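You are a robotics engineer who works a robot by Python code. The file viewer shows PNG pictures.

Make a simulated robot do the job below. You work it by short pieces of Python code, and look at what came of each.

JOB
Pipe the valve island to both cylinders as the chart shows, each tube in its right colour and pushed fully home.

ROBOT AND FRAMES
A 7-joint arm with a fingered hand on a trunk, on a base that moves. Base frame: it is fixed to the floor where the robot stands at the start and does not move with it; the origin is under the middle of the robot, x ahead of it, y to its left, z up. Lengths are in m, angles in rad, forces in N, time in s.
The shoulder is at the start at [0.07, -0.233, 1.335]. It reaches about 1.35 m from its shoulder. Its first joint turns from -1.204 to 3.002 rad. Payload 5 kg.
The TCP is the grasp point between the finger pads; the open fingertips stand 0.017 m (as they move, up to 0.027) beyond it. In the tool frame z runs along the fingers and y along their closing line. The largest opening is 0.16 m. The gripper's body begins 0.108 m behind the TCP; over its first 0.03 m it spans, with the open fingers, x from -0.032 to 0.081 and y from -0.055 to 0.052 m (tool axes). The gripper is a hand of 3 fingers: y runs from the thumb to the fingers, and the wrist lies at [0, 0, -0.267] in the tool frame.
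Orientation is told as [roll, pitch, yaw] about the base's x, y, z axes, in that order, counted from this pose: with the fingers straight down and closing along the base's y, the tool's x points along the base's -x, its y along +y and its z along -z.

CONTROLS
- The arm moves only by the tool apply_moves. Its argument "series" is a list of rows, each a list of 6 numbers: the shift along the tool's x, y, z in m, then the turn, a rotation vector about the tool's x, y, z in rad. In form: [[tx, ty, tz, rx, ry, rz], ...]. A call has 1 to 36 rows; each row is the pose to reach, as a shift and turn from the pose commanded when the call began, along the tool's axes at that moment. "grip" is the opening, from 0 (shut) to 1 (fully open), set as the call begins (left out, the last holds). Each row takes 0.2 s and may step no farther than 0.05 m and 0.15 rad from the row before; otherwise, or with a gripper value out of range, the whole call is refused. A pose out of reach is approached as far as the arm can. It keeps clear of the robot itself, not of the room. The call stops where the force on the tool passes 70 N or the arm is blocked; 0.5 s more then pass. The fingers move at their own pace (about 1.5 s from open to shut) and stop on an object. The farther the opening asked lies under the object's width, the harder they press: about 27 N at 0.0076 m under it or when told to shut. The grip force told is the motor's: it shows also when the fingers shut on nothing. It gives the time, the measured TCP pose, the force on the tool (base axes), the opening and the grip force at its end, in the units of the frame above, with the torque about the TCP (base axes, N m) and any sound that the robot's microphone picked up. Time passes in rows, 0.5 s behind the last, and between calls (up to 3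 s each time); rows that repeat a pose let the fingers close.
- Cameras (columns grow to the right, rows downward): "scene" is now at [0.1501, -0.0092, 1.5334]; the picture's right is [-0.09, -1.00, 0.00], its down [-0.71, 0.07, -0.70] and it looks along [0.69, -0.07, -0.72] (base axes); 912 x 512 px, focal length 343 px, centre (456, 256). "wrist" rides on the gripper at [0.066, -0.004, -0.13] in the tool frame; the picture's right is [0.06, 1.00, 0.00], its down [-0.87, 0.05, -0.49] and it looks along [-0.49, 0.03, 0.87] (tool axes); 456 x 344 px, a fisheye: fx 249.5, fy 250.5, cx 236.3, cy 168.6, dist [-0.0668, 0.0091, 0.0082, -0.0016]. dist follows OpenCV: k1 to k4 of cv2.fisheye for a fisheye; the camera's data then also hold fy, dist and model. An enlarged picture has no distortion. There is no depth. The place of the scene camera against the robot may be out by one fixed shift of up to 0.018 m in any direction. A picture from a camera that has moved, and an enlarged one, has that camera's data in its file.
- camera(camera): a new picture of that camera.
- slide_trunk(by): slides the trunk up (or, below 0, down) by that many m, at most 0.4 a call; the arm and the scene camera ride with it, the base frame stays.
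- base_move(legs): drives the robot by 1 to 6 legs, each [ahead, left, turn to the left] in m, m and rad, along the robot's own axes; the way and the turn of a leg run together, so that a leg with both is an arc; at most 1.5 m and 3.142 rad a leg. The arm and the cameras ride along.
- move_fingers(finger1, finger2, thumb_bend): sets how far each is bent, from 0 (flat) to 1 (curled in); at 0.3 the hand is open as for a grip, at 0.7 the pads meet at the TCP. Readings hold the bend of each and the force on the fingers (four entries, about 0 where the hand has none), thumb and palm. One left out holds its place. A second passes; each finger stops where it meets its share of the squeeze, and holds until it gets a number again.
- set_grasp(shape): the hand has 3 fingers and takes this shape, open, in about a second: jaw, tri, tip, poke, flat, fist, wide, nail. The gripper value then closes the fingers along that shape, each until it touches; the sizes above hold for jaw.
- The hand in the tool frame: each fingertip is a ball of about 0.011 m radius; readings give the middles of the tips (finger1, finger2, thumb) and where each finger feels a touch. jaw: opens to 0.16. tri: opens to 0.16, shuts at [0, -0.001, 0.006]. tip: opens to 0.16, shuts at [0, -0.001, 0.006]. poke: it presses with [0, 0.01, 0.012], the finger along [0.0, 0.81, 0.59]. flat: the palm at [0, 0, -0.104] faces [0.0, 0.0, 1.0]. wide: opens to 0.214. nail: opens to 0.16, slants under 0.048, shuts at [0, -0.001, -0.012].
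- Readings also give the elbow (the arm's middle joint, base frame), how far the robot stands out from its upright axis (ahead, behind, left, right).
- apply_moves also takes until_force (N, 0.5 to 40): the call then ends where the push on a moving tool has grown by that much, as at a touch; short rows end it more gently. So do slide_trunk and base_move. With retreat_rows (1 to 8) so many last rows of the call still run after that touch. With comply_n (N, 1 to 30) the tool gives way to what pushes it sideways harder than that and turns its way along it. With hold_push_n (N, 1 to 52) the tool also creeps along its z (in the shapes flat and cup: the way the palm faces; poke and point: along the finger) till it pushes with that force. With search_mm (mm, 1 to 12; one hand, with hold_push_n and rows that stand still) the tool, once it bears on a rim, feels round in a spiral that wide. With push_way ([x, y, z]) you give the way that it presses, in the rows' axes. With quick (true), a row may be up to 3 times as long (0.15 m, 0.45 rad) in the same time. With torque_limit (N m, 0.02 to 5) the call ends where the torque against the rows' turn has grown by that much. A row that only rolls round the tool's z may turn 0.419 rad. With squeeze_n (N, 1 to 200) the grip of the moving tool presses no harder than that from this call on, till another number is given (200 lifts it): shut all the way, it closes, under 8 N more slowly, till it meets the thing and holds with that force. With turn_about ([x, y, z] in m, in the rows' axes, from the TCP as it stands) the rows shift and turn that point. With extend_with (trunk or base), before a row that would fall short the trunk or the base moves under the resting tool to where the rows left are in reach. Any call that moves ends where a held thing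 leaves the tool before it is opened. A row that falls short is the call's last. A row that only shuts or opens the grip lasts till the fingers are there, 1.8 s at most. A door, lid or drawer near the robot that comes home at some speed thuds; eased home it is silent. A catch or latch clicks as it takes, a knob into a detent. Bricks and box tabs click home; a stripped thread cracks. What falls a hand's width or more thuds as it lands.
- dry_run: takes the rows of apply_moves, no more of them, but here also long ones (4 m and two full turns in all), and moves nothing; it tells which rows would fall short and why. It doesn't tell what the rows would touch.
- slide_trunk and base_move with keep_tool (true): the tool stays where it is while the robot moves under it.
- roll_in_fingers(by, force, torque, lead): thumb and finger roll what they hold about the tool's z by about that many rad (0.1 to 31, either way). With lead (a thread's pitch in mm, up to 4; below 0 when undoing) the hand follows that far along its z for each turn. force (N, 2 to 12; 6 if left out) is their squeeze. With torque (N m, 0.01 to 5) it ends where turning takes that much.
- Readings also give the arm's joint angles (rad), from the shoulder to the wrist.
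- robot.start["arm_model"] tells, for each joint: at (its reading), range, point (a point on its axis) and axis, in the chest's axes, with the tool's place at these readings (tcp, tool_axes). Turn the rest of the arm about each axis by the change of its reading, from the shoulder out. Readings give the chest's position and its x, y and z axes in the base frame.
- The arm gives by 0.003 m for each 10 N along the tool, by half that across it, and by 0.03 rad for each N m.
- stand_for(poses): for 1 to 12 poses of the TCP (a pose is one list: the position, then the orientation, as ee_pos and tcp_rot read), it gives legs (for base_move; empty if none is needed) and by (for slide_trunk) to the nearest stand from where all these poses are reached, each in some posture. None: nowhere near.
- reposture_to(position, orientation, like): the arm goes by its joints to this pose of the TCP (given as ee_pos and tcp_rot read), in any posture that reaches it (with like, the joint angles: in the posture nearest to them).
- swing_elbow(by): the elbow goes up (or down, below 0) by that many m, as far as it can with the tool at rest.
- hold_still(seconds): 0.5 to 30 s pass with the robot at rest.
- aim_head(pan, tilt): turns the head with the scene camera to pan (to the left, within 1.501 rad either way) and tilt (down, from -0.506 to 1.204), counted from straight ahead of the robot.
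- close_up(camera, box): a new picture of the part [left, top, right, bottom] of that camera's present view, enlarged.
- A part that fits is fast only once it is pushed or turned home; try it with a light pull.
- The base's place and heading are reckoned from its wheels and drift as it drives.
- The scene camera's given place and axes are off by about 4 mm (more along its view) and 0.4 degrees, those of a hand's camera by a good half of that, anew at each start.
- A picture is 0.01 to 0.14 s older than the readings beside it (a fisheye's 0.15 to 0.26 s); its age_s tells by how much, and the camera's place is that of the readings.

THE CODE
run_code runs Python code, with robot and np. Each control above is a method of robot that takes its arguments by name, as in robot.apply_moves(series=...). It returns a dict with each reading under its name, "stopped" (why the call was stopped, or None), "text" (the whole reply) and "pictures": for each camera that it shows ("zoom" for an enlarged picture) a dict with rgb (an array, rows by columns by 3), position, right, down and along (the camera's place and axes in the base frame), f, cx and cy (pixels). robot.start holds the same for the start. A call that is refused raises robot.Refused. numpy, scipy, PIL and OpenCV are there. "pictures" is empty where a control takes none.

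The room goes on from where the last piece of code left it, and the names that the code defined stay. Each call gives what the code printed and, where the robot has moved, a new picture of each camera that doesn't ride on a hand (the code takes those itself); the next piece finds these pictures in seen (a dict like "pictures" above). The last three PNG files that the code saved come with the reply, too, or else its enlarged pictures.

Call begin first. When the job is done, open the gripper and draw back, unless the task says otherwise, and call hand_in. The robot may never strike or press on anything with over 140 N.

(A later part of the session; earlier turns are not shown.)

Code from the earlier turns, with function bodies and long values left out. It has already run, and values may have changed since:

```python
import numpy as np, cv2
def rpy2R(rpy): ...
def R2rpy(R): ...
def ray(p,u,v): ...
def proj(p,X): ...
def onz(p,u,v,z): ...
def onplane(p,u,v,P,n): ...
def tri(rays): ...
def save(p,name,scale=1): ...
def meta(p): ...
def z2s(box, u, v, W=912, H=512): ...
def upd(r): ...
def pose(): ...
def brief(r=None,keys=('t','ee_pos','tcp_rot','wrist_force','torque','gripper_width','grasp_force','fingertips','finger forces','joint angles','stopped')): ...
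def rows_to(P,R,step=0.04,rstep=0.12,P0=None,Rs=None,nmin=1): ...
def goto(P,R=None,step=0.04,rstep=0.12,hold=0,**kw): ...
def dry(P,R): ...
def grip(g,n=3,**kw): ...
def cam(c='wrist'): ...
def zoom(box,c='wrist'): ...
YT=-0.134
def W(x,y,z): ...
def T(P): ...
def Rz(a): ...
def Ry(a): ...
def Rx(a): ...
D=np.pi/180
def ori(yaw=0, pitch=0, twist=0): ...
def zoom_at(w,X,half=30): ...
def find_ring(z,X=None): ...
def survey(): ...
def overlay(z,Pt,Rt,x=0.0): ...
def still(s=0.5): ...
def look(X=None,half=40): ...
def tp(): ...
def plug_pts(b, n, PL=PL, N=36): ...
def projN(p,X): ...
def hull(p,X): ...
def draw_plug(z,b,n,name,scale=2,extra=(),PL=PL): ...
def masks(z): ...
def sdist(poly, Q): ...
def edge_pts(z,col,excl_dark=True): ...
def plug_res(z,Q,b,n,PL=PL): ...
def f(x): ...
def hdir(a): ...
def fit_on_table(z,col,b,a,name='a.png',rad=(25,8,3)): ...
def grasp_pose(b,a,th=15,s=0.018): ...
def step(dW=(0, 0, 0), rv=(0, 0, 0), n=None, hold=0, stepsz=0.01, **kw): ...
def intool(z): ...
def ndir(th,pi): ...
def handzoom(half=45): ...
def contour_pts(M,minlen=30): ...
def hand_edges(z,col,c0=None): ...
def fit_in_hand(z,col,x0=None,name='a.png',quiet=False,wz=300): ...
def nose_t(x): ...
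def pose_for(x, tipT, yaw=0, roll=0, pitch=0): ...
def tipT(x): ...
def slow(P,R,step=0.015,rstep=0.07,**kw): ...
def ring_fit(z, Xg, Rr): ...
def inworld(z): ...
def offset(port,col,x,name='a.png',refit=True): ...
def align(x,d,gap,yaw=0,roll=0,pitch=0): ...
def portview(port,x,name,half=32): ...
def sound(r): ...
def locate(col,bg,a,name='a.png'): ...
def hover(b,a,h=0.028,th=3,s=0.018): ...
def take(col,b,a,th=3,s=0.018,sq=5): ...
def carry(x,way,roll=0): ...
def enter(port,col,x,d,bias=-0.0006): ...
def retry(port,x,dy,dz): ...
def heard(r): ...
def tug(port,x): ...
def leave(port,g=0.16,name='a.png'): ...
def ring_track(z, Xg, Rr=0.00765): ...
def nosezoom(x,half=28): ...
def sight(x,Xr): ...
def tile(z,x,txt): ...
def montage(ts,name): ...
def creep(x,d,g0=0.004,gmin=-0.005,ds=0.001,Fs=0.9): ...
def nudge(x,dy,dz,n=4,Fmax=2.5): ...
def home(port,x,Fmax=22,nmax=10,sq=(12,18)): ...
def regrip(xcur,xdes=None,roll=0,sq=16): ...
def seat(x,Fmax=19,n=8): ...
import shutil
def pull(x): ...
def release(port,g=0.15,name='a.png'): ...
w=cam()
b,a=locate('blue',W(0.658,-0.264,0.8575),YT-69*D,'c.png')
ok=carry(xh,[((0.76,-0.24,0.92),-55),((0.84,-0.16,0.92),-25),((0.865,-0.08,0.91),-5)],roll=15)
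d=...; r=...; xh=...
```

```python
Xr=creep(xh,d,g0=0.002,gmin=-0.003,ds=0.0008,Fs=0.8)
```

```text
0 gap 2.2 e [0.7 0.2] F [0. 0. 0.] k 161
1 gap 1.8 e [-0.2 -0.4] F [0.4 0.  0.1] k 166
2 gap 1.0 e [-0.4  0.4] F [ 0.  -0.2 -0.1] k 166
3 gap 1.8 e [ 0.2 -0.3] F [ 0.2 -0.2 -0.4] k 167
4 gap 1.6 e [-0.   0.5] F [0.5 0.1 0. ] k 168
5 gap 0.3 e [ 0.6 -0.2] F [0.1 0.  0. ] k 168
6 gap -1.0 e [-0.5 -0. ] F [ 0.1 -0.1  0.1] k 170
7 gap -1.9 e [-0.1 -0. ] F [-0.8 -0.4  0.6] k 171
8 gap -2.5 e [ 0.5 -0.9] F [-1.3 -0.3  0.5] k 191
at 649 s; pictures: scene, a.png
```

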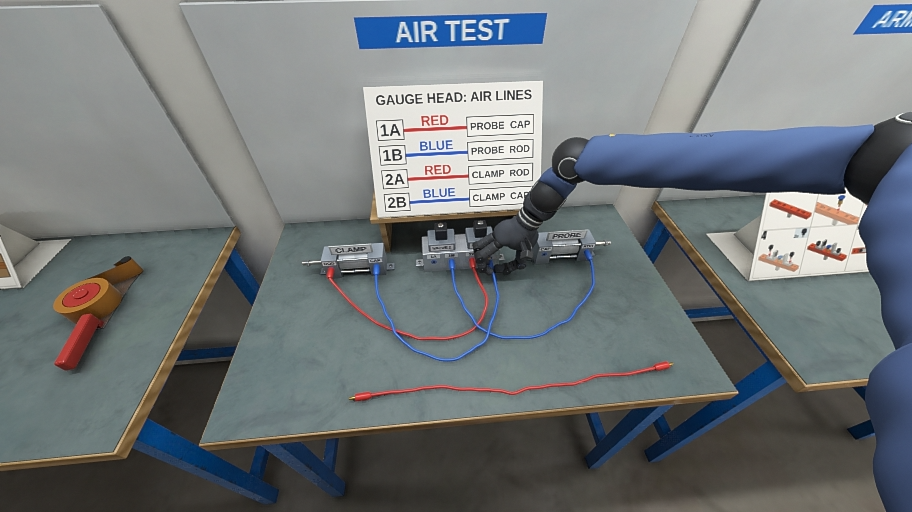

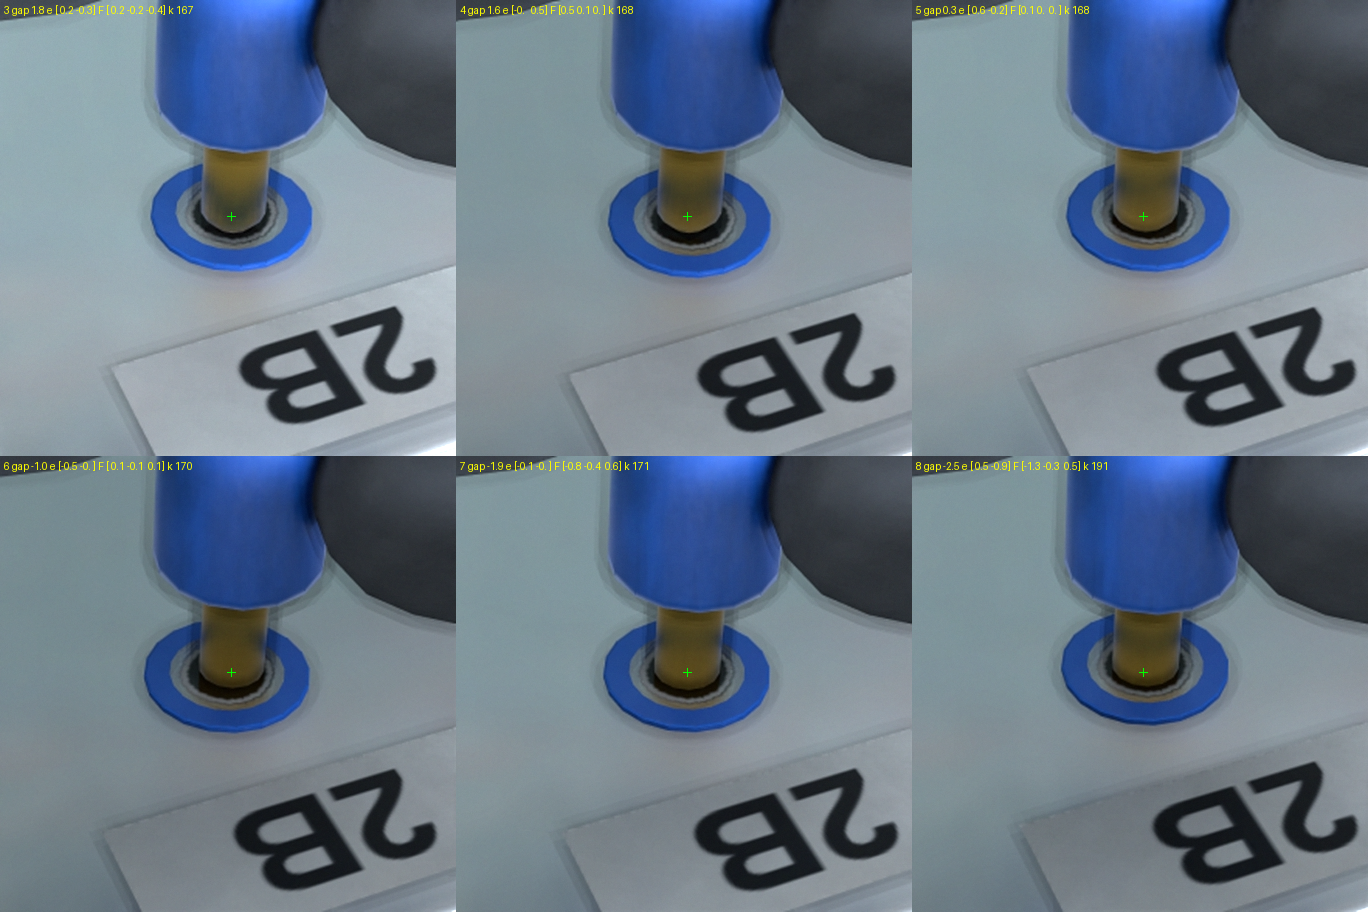

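```python
nudge(xh,-0.0002,0.0005,n=2,Fmax=2.5)
snap=home('2B',xh,nmax=7,Fmax=18,sq=(10,15)); shutil.copy('a.png','c.png')
if snap: seat(xh,Fmax=15,n=5)
```

```text
0 adv 0.7 F [-1.3 -0.5  0.6]
1 adv 1.9 F [-2.4 -0.2  0.7]
0 2.6 F [-2.8  0.7  1. ] [0.5, 6.4, 0.0, 0.0, 10.7, 0.0] []
1 3.7 F [-6.9  0.8  1.5] [1.4, 9.0, 0.1, 0.0, 14.1, 0.1] []
2 6.1 F [-12.4  -0.5   2.6] [2.0, 8.7, 0.0, 0.1, 14.7, 0.1] []
3 8.8 F [-9.7 -0.4  1.6] [1.9, 9.1, 0.1, 0.0, 15.1, 0.0] []
4 10.7 F [-12.5  -1.6   2.6] [1.7, 9.9, 0.0, 0.0, 16.0, 0.1] ['heard: snap']
[[0.0072, 0.0025, -0.0101], [-0.0151, 0.0048, -0.0114], [0.0005, -0.0092, -0.0103]]
0 0.2 F [-13.4  -0.6   3.5] [2.0, 10.7, 0.0, 0.0, 15.3, 0.1] []
1 0.4 F [-16.8  -2.    4.5] [2.4, 11.0, 0.0, 0.0, 16.3, 0.0] []
[[0.0064, 0.0016, -0.0101], [-0.0149, 0.0059, -0.0108], [0.0002, -0.0094, -0.0098]]
at 660 s; pictures: scene, c.png, a.png
```

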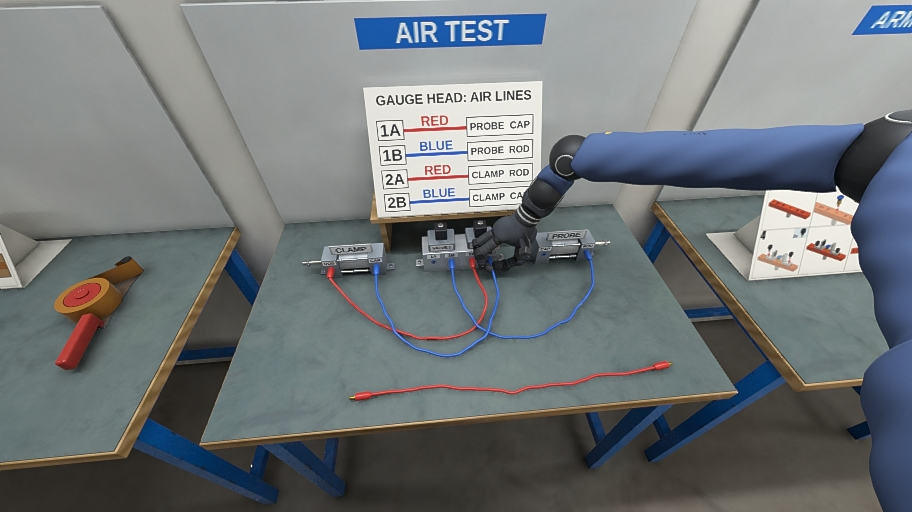

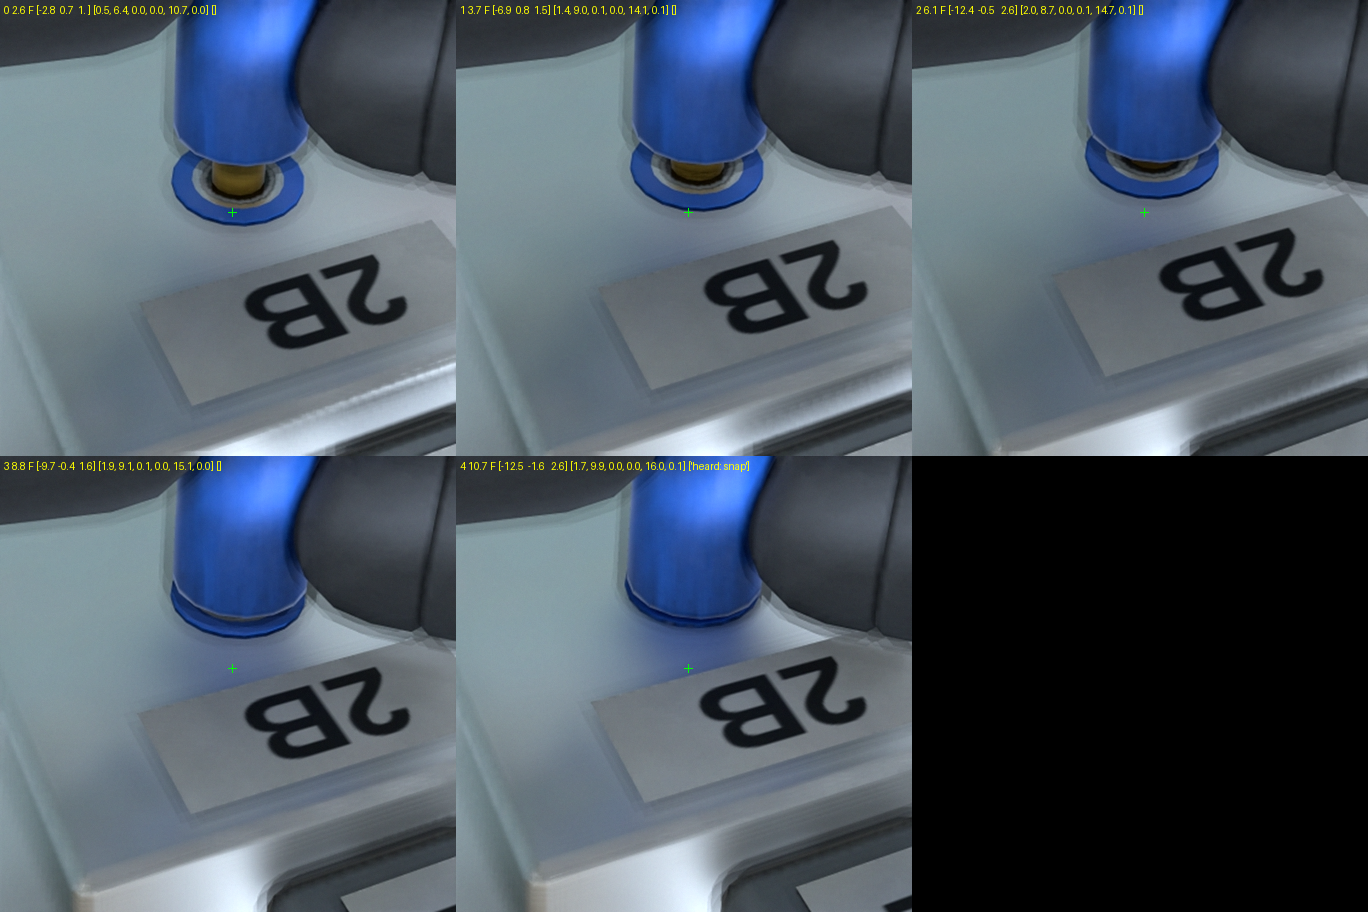

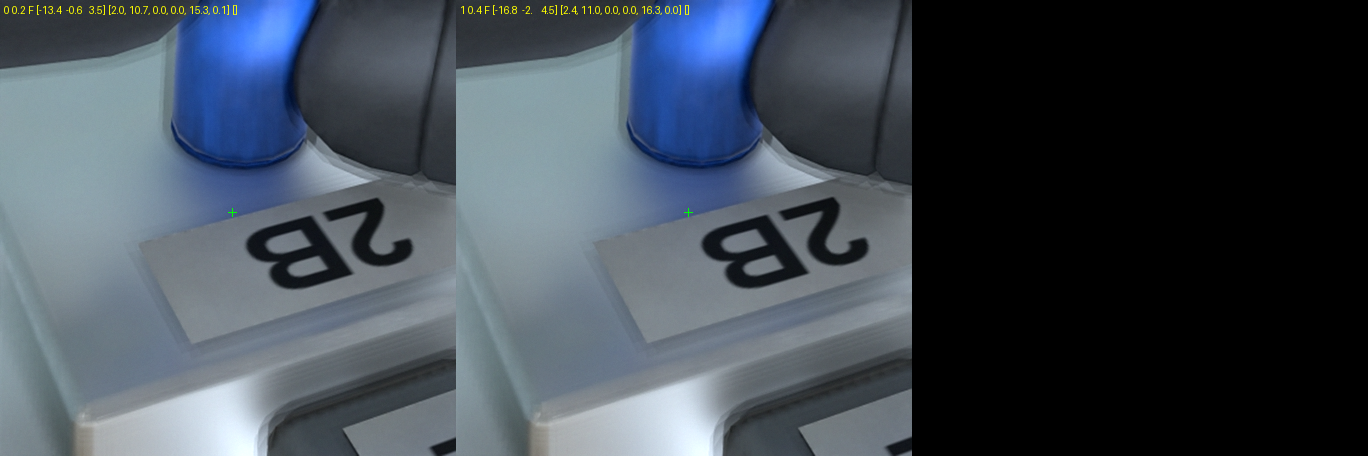

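```python
pull(xh); release('2B')
r=goto(W(0.80,0.08,1.0),ori(0,0))
xn=np.array([-0.024,-0.005,-0.0095,0,0])
print(dry(*pose_for(xn,(0.934,0.114,0.89),0,-20)))
r=goto(W(0.66,0.22,0.99),ori(50,0))
P=W(0.577,0.275,0.935);R=ori(98,0); print(dry(P,R))
r=goto(P,R,grip=0.17,hold=1); still(); brief()
w=cam(); save(w,'b.png',2)
b,a=locate('red',W(0.572,0.295,0.8575),YT+98*D,'c.png')
```

```text
pull [ 5.2996 -0.3148  0.94  ] [ 0.9341 -0.0393  0.8868] []
open F [0.5, 0.6, 0.0] [0.1, 0.2, 0.1, 0.0, 0.0, 0.0]
every row is in reach
fingertips at the last pose, as now bent (base frame): [[0.894, 0.024, 0.883], [0.924, 0.02, 0.883], [0.903, -0.021, 0.899]]
every row is in reach
fingertips at the last pose, as now bent (base frame): [[0.585, 0.181, 0.947], [0.585, 0.211, 0.947], [0.632, 0.196, 0.948]]
t=676.4 | ee_pos=[0.6083, 0.1955, 0.9345] | tcp_rot=[0.006, 0.005, 1.573] | wrist_force=[1.4, -0.2, 0.9] | torque=[0.02, 0.02, -0.01] | gripper_width=0.0265 | grasp_force=0.1 | fingertips=[[0.0155, 0.0236, -0.0104], [-0.015, 0.024, -0.0122], [-0.0003, -0.0265, -0.0132]] | finger forces=[0.0, 0.0, 0.0, 0.0, 0.0, 0.1] | joint angles=[1.782, -0.016, -1.967, 2.173, -1.127, -0.038, 0.431] | stopped=None
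plug [0.5863 0.2917 0.8575] dir 94.6 rms 0.52 502
at 676 s; pictures: scene, a.png, b.png, c.png
```

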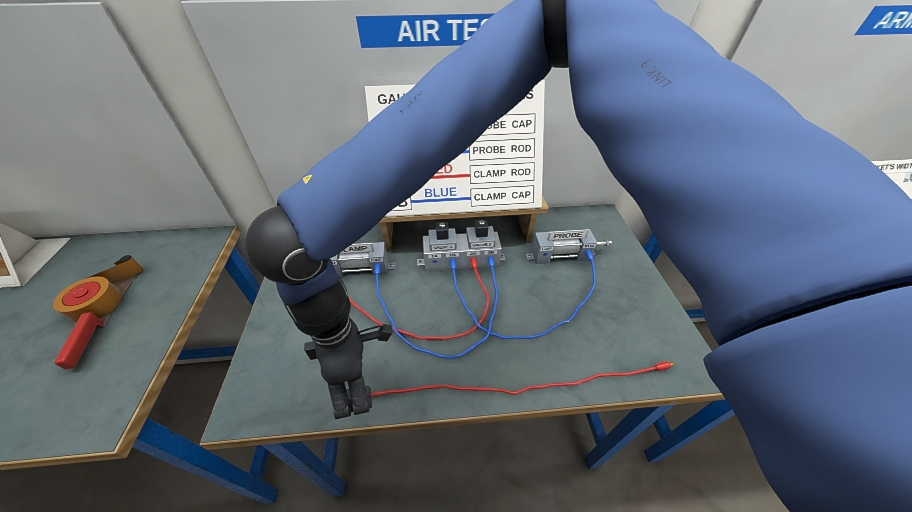

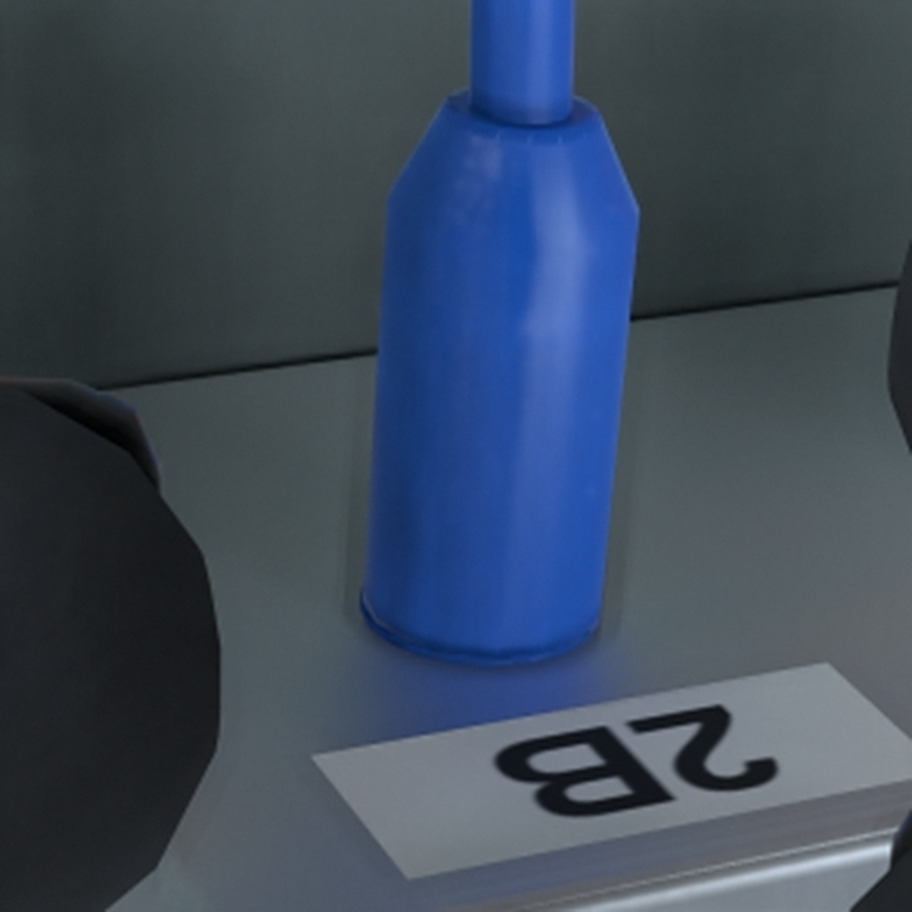

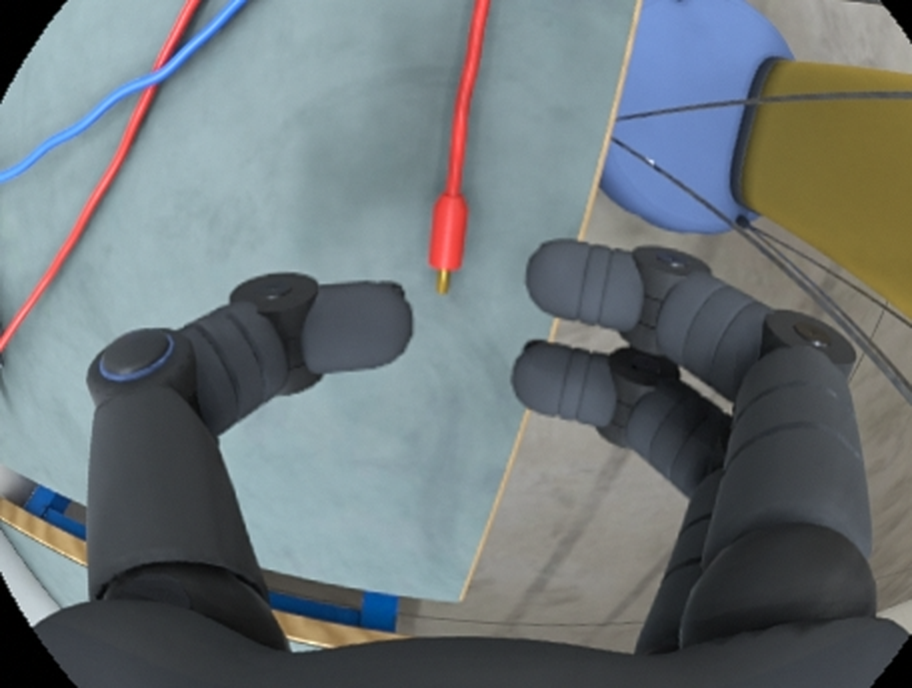

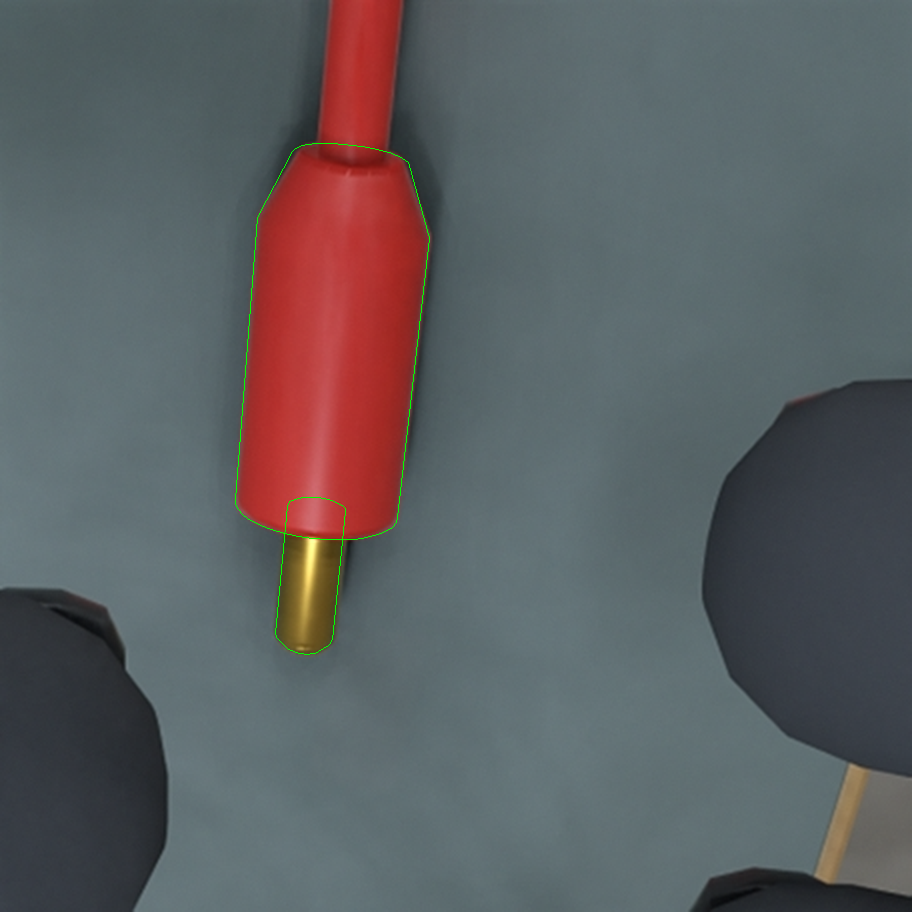

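```python
hover(b,a,th=4,s=0.0178); xh=take('red',b,a,th=4,s=0.0178)
```

```text
plug [0.5853 0.2934 0.8575] dir 94.6 rms 0.53 574
corr [ 0.0005  0.0018 -0.0298]
STOPPED stopped in row 10: the force on the tool changed by as much as was asked; the commanded pose now lies on the row's line, as far along as the tool got
down at [0.5871 0.2695 0.8488] [[0.0184, 0.0174, -0.0016], None, None]
t=685.4 | ee_pos=[0.618, 0.1882, 0.8493] | tcp_rot=[-0.001, -0.005, 1.59] | wrist_force=[-0.3, -0.8, 2.7] | torque=[-0.01, 0.06, 0.0] | gripper_width=0.0055 | grasp_force=5.0 | fingertips=[[0.0151, 0.0074, -0.0116], [-0.0147, 0.0149, -0.0119], [0.0002, -0.0175, -0.0129]] | finger forces=[2.9, 2.5, 0.0, 0.1, 6.6, 0.0] | joint angles=[1.669, -0.024, -2.084, 2.093, -1.07, -0.164, 0.328] | stopped=None
[[0.0138, 0.0065, -0.0029], [-0.016, 0.0063, -0.0092], [0.0001, -0.0084, -0.0122]]
in hand b(mm) [-22.6  -3.1  -9. ] twist -2.6 nose down -0.1 inl 132 / 147 54 / 59
t=687.9 | ee_pos=[0.6177, 0.1885, 0.8885] | tcp_rot=[0.001, 0.003, 1.59] | wrist_force=[-1.0, 0.1, 0.1] | torque=[0.01, -0.01, -0.01] | gripper_width=0.0049 | grasp_force=5.2 | fingertips=[[0.0151, 0.0074, -0.0116], [-0.0145, 0.0149, -0.0113], [0.0002, -0.0175, -0.0129]] | finger forces=[0.7, 2.2, 0.0, 0.0, 5.8, 0.0] | joint angles=[1.719, -0.014, -2.033, 2.129, -1.101, -0.112, 0.36] | stopped=None
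[[0.0079, 0.0025, -0.0092], [-0.0155, 0.0057, -0.0085], [0.0003, -0.009, -0.0107]]
in hand b(mm) [-23.1  -3.2  -8.4] twist -2.1 nose down -0.7 inl 128 / 143 49 / 60
at 688 s; pictures: scene, a.png, b.png
```

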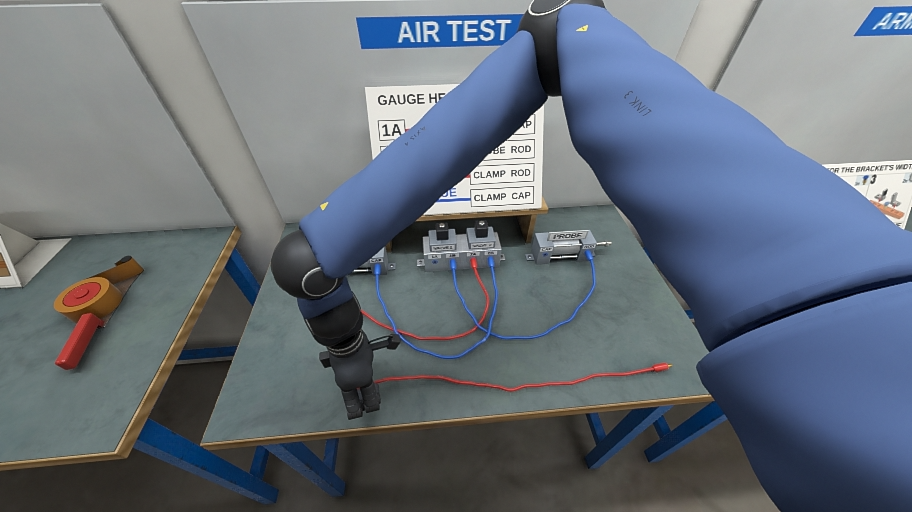

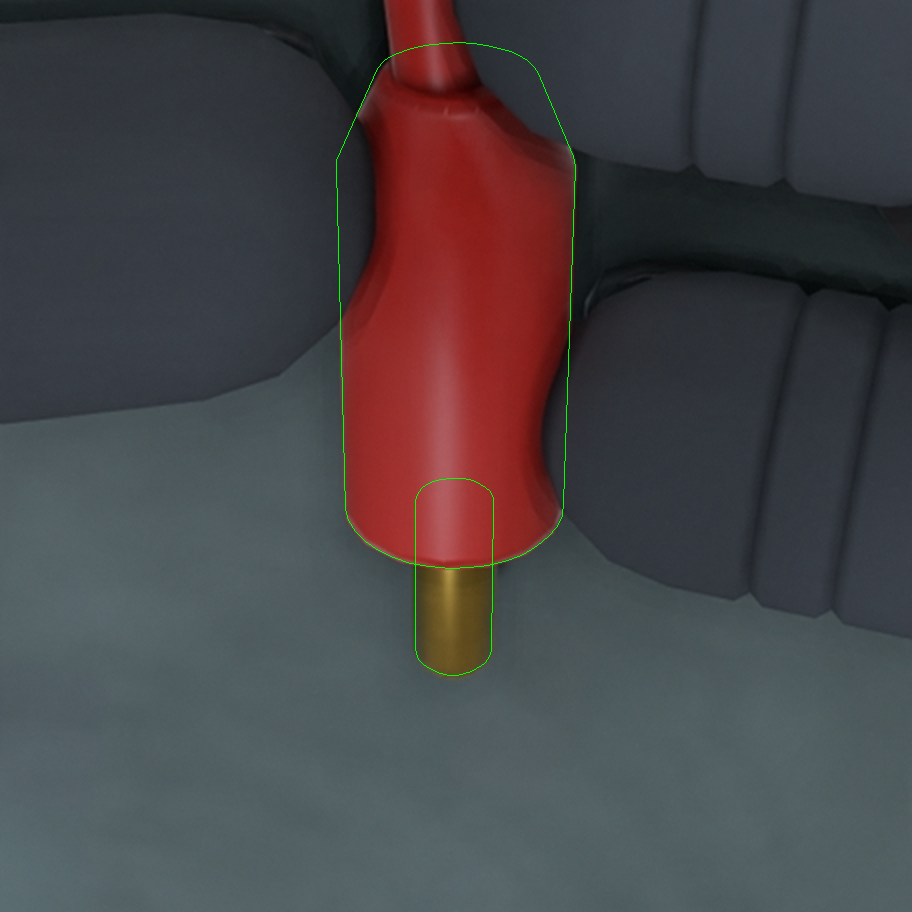

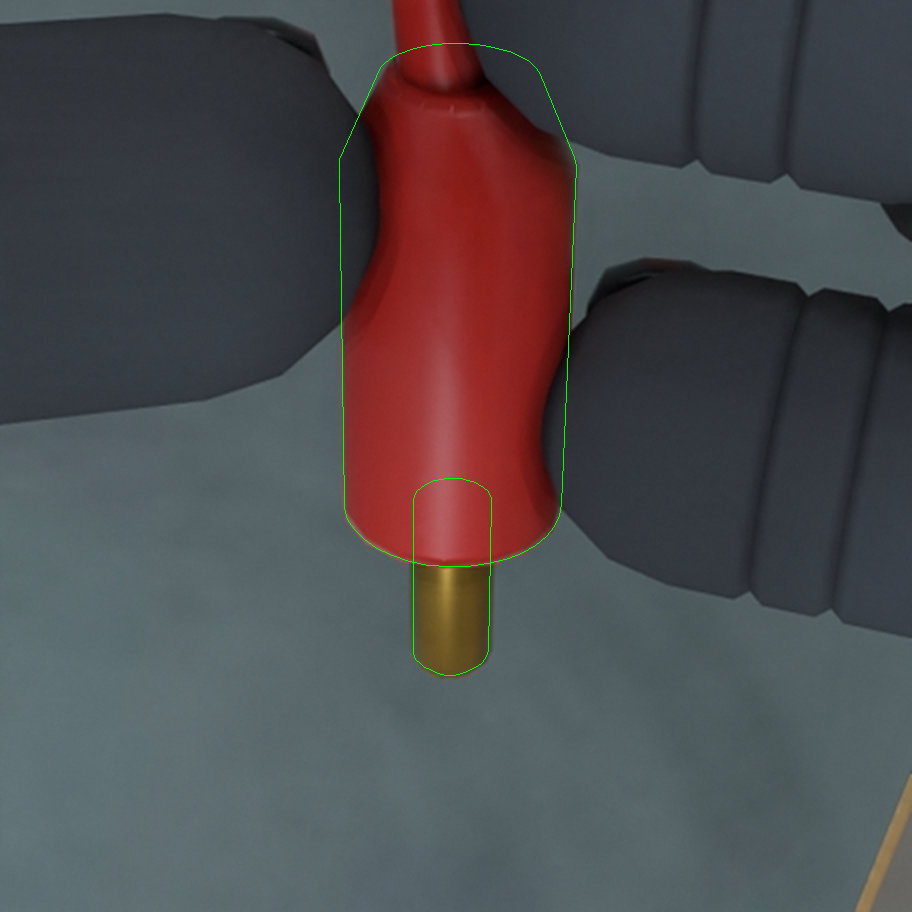

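```python
ok=carry(xh,[((0.68,0.29,0.94),75),((0.79,0.23,0.94),40),((0.84,0.15,0.925),8)],roll=-10)
if ok:
    r=slow(*pose_for(xh,(0.872,0.114,0.898),0,-20),step=0.008,hold=1); still(0.8); brief()
    xh,d=offset('1A','red',xh,None)
    align(xh,d+[0,0,0.004],0.018,roll=-20); xh,d=offset('1A','red',xh,'a.png')
    save(cam(),'b.png',2); brief()
```

```text
t=695.2 | ee_pos=[0.8145, 0.038, 0.9164] | tcp_rot=[-0.172, 0.008, -0.034] | wrist_force=[0.7, 0.6, -0.6] | torque=[0.01, 0.01, -0.01] | gripper_width=0.0048 | grasp_force=5.4 | fingertips=[[0.0151, 0.0074, -0.0116], [-0.0145, 0.0149, -0.0113], [0.0002, -0.0175, -0.0129]] | finger forces=[0.7, 2.3, 0.0, 0.0, 5.6, 0.0] | joint angles=[1.773, 0.171, -2.07, 1.836, -1.25, 0.07, 1.52] | stopped=None
[[0.007, 0.0035, -0.0093], [-0.0148, 0.0059, -0.01], [0.0008, -0.0087, -0.0104]]
t=697.6 | ee_pos=[0.8419, 0.0032, 0.8896] | tcp_rot=[-0.347, -0.006, -0.176] | wrist_force=[0.2, 0.7, -0.2] | torque=[0.01, -0.02, -0.01] | gripper_width=0.0048 | grasp_force=4.4 | fingertips=[[0.0151, 0.0074, -0.0116], [-0.0145, 0.0149, -0.0113], [0.0002, -0.0175, -0.0129]] | finger forces=[0.7, 2.2, 0.1, 0.0, 5.6, 0.0] | joint angles=[1.77, 0.061, -2.192, 1.686, -1.297, 0.14, 1.6] | stopped=None
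in hand b(mm) [-23.7  -3.2  -7.6] twist -1.7 nose down -1.6 inl 106 / 131 54 / 60
ring [0.9189 0.1138 0.8915] sd 0.075 nose->ring mm [47.4 -0.4 -6.8] axis yaw,up -0.3 1.3
in hand b(mm) [-24.2  -3.1  -7. ] twist -1.6 nose down -1.9 inl 107 / 128 54 / 60
ring [0.9197 0.1131 0.8918] sd 0.076 nose->ring mm [17.8 -0.5 -4.2] axis yaw,up 0.3 0.3
t=699.5 | ee_pos=[0.8712, -0.0016, 0.8886] | tcp_rot=[-0.354, 0.015, -0.166] | wrist_force=[-0.7, 0.8, 0.3] | torque=[-0.03, -0.01, 0.04] | gripper_width=0.0048 | grasp_force=5.2 | fingertips=[[0.0151, 0.0074, -0.0116], [-0.0145, 0.0149, -0.0113], [0.0002, -0.0175, -0.0129]] | finger forces=[0.7, 2.2, 0.0, 0.1, 5.6, 0.1] | joint angles=[1.775, 0.044, -2.217, 1.602, -1.29, 0.188, 1.517] | stopped=None
at 700 s; pictures: scene, a.png, b.png
```

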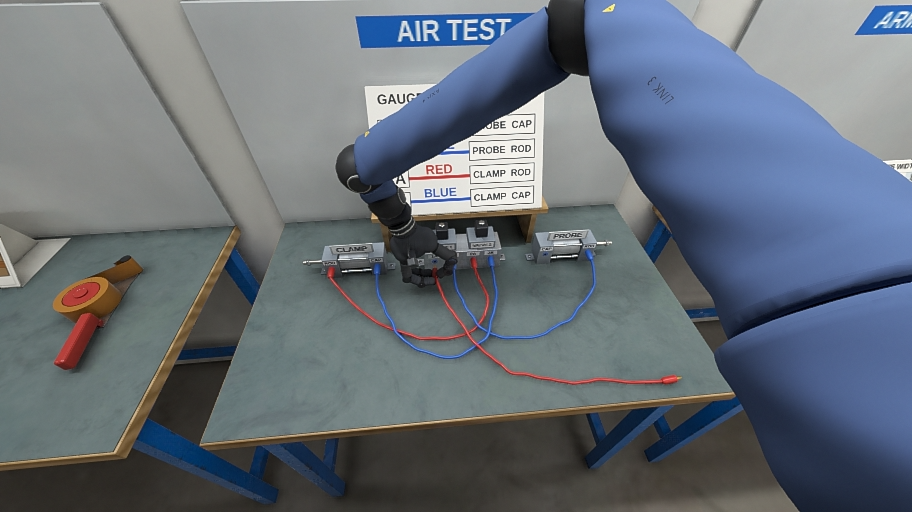

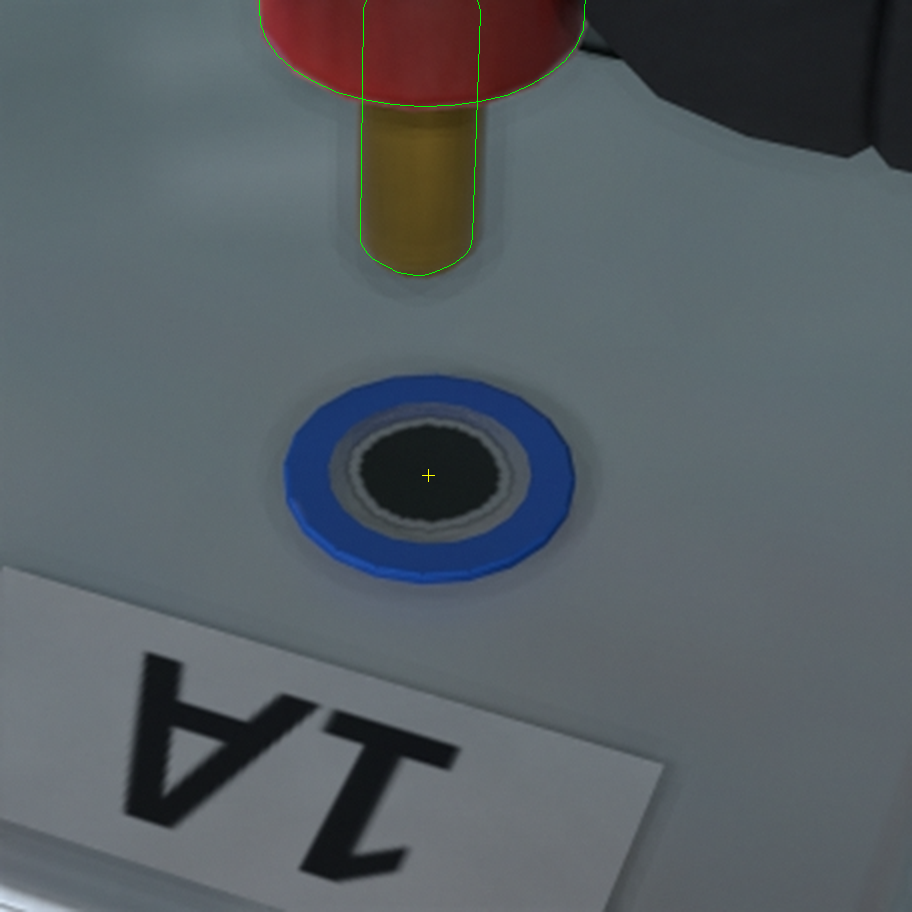

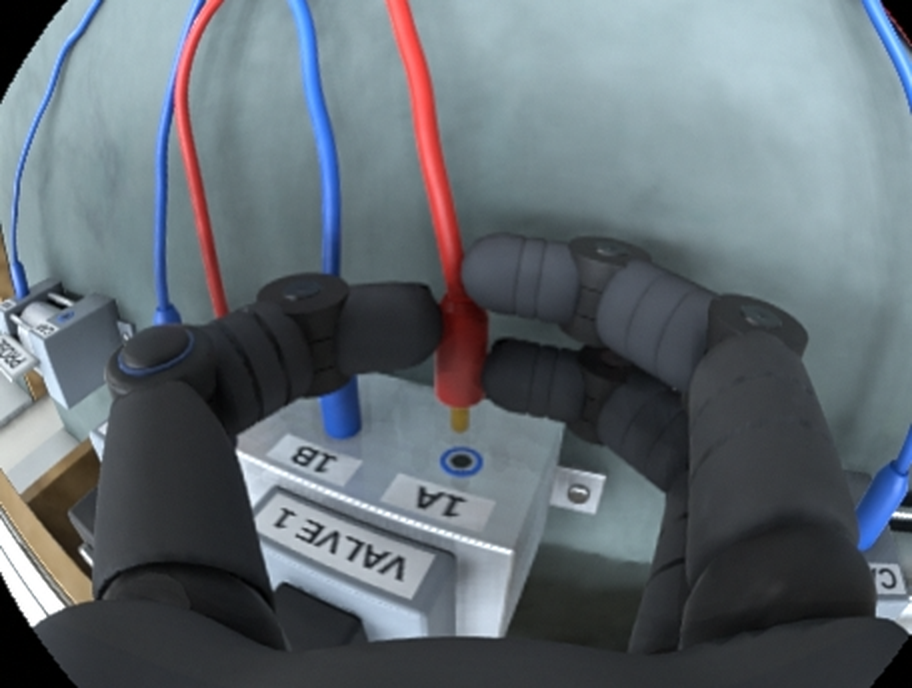

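```python
Xr=creep(xh,d,g0=0.002,gmin=-0.0038,ds=0.0008,Fs=0.8)
```

```text
0 gap 3.2 e [0.9 0.6] F [0. 0. 0.] k 159
1 gap 2.3 e [-0.2 -0.3] F [ 0.   0.1 -0.1] k 158
2 gap 0.9 e [-0.5 -0.3] F [ 0.2  0.5 -0.2] k 160
3 gap 1.1 e [-0.3 -0. ] F [0.  0.2 0.1] k 165
4 gap 0.4 e [0.4 1. ] F [ 0.1  0.1 -0.1] k 165
5 gap -1.2 e [0.1 0.2] F [-0.1  0.2  0.2] k 163
6 gap -0.9 e [-0.4 -0.7] F [-0.3  0.2 -0.2] k 164
7 gap -1.7 e [0.2 0.9] F [ 0.2 -0.1 -0. ] k 167
8 gap -2.0 e [-0.4 -1.1] F [-0.   0.3 -0.2] k 167
9 gap -2.0 e [ 0.1 -0.5] F [0.  0.1 0.1] k 169
10 gap -3.1 e [-0.1  0.5] F [-0.1  0.1  0.9] k 170
at 718 s; pictures: scene, a.png
```

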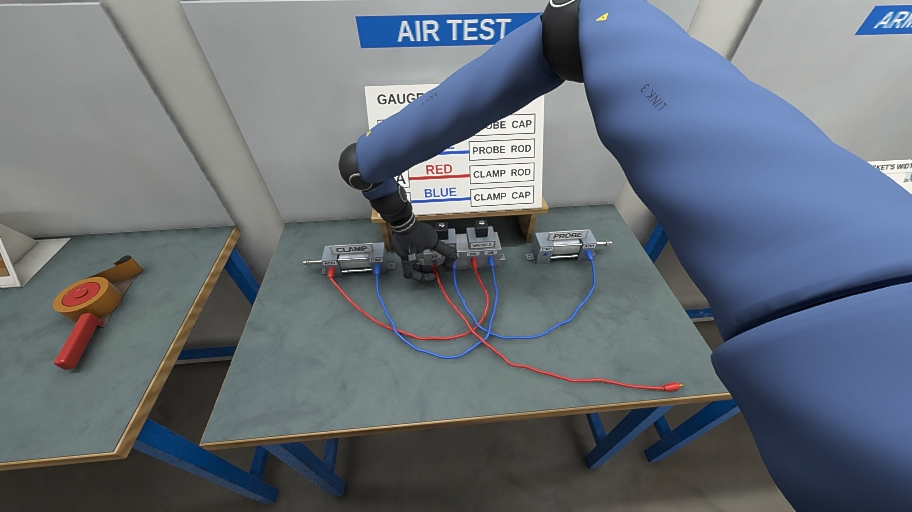

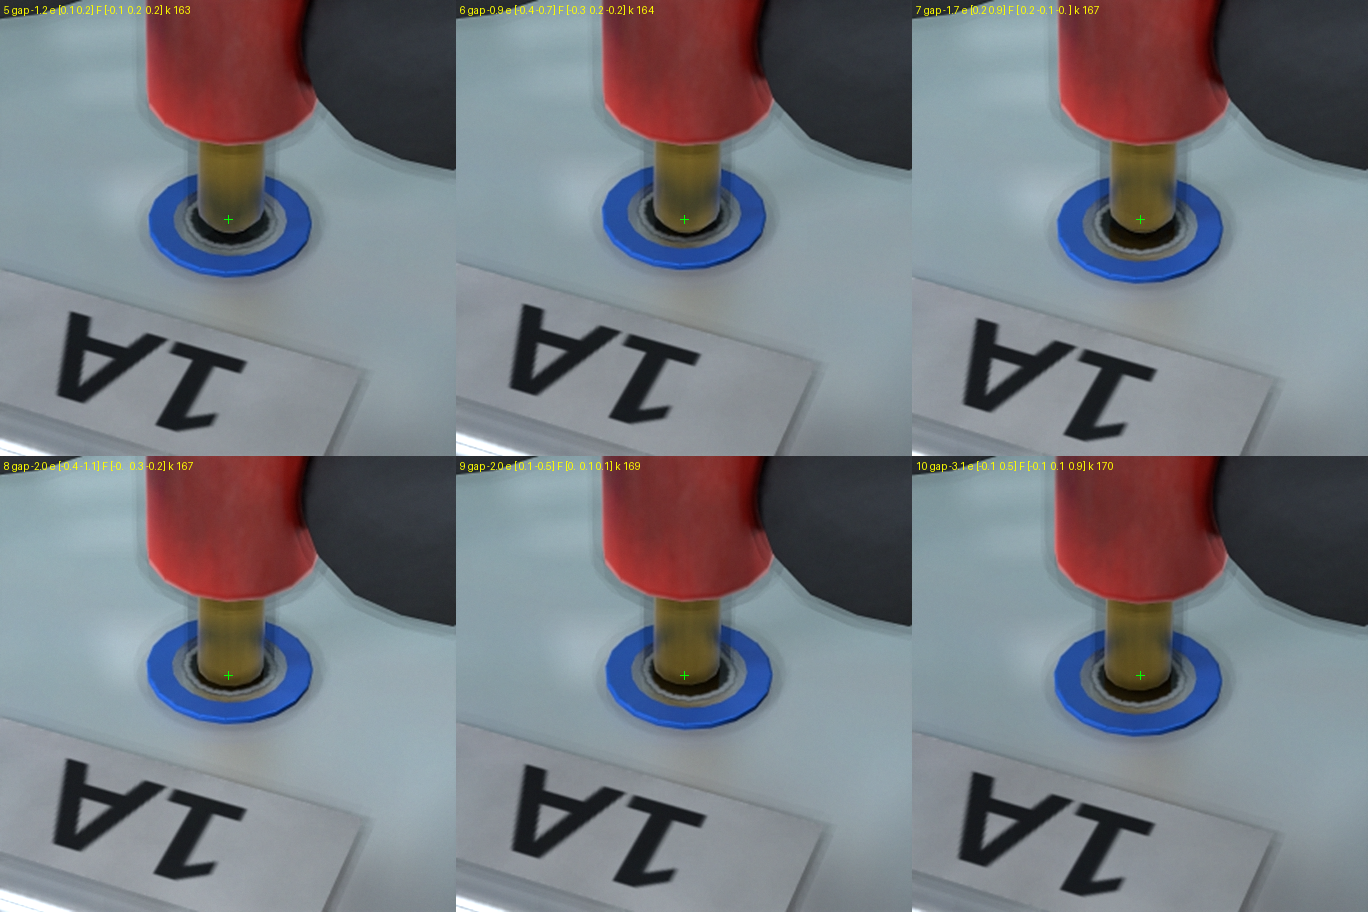

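```python
nudge(xh,0.0001,0.0008,n=2,Fmax=2.5)
snap=home('1A',xh,nmax=7,Fmax=21,sq=(10,15)); shutil.copy('a.png','c.png')
s=cam('scene'); z=zoom([620,350,760,430],'scene'); save(z,'b.png')
```

```text
0 adv 0.0 F [-1.6  0.1  0.4]
1 adv 1.9 F [-1.3 -0.2  0.5]
0 1.2 F [-4.   1.   0.1] [1.5, 6.2, 0.1, 0.0, 10.2, 0.0] []
1 5.1 F [-4.2  1.5  0.2] [3.2, 7.6, 0.0, 0.0, 14.7, 0.1] []
2 6.2 F [-8.5  0.3  0.8] [3.7, 7.1, 0.0, 0.0, 14.9, 0.1] []
3 7.5 F [-11.5   0.8   1.2] [4.4, 7.5, 0.0, 0.0, 15.3, 0.0] []
4 9.5 F [-9.9 -0.1  1.7] [4.0, 7.7, 0.0, 0.0, 15.9, 0.0] []
5 12.1 F [-15.    0.3   0.6] [3.9, 13.4, 0.1, 0.0, 15.6, 0.0] ['heard: snap']
[[0.0085, 0.0031, -0.0089], [-0.0191, 0.014, -0.0115], [0.0005, -0.0075, -0.0112]]
at 732 s; pictures: scene, a.png, c.png, b.png
```

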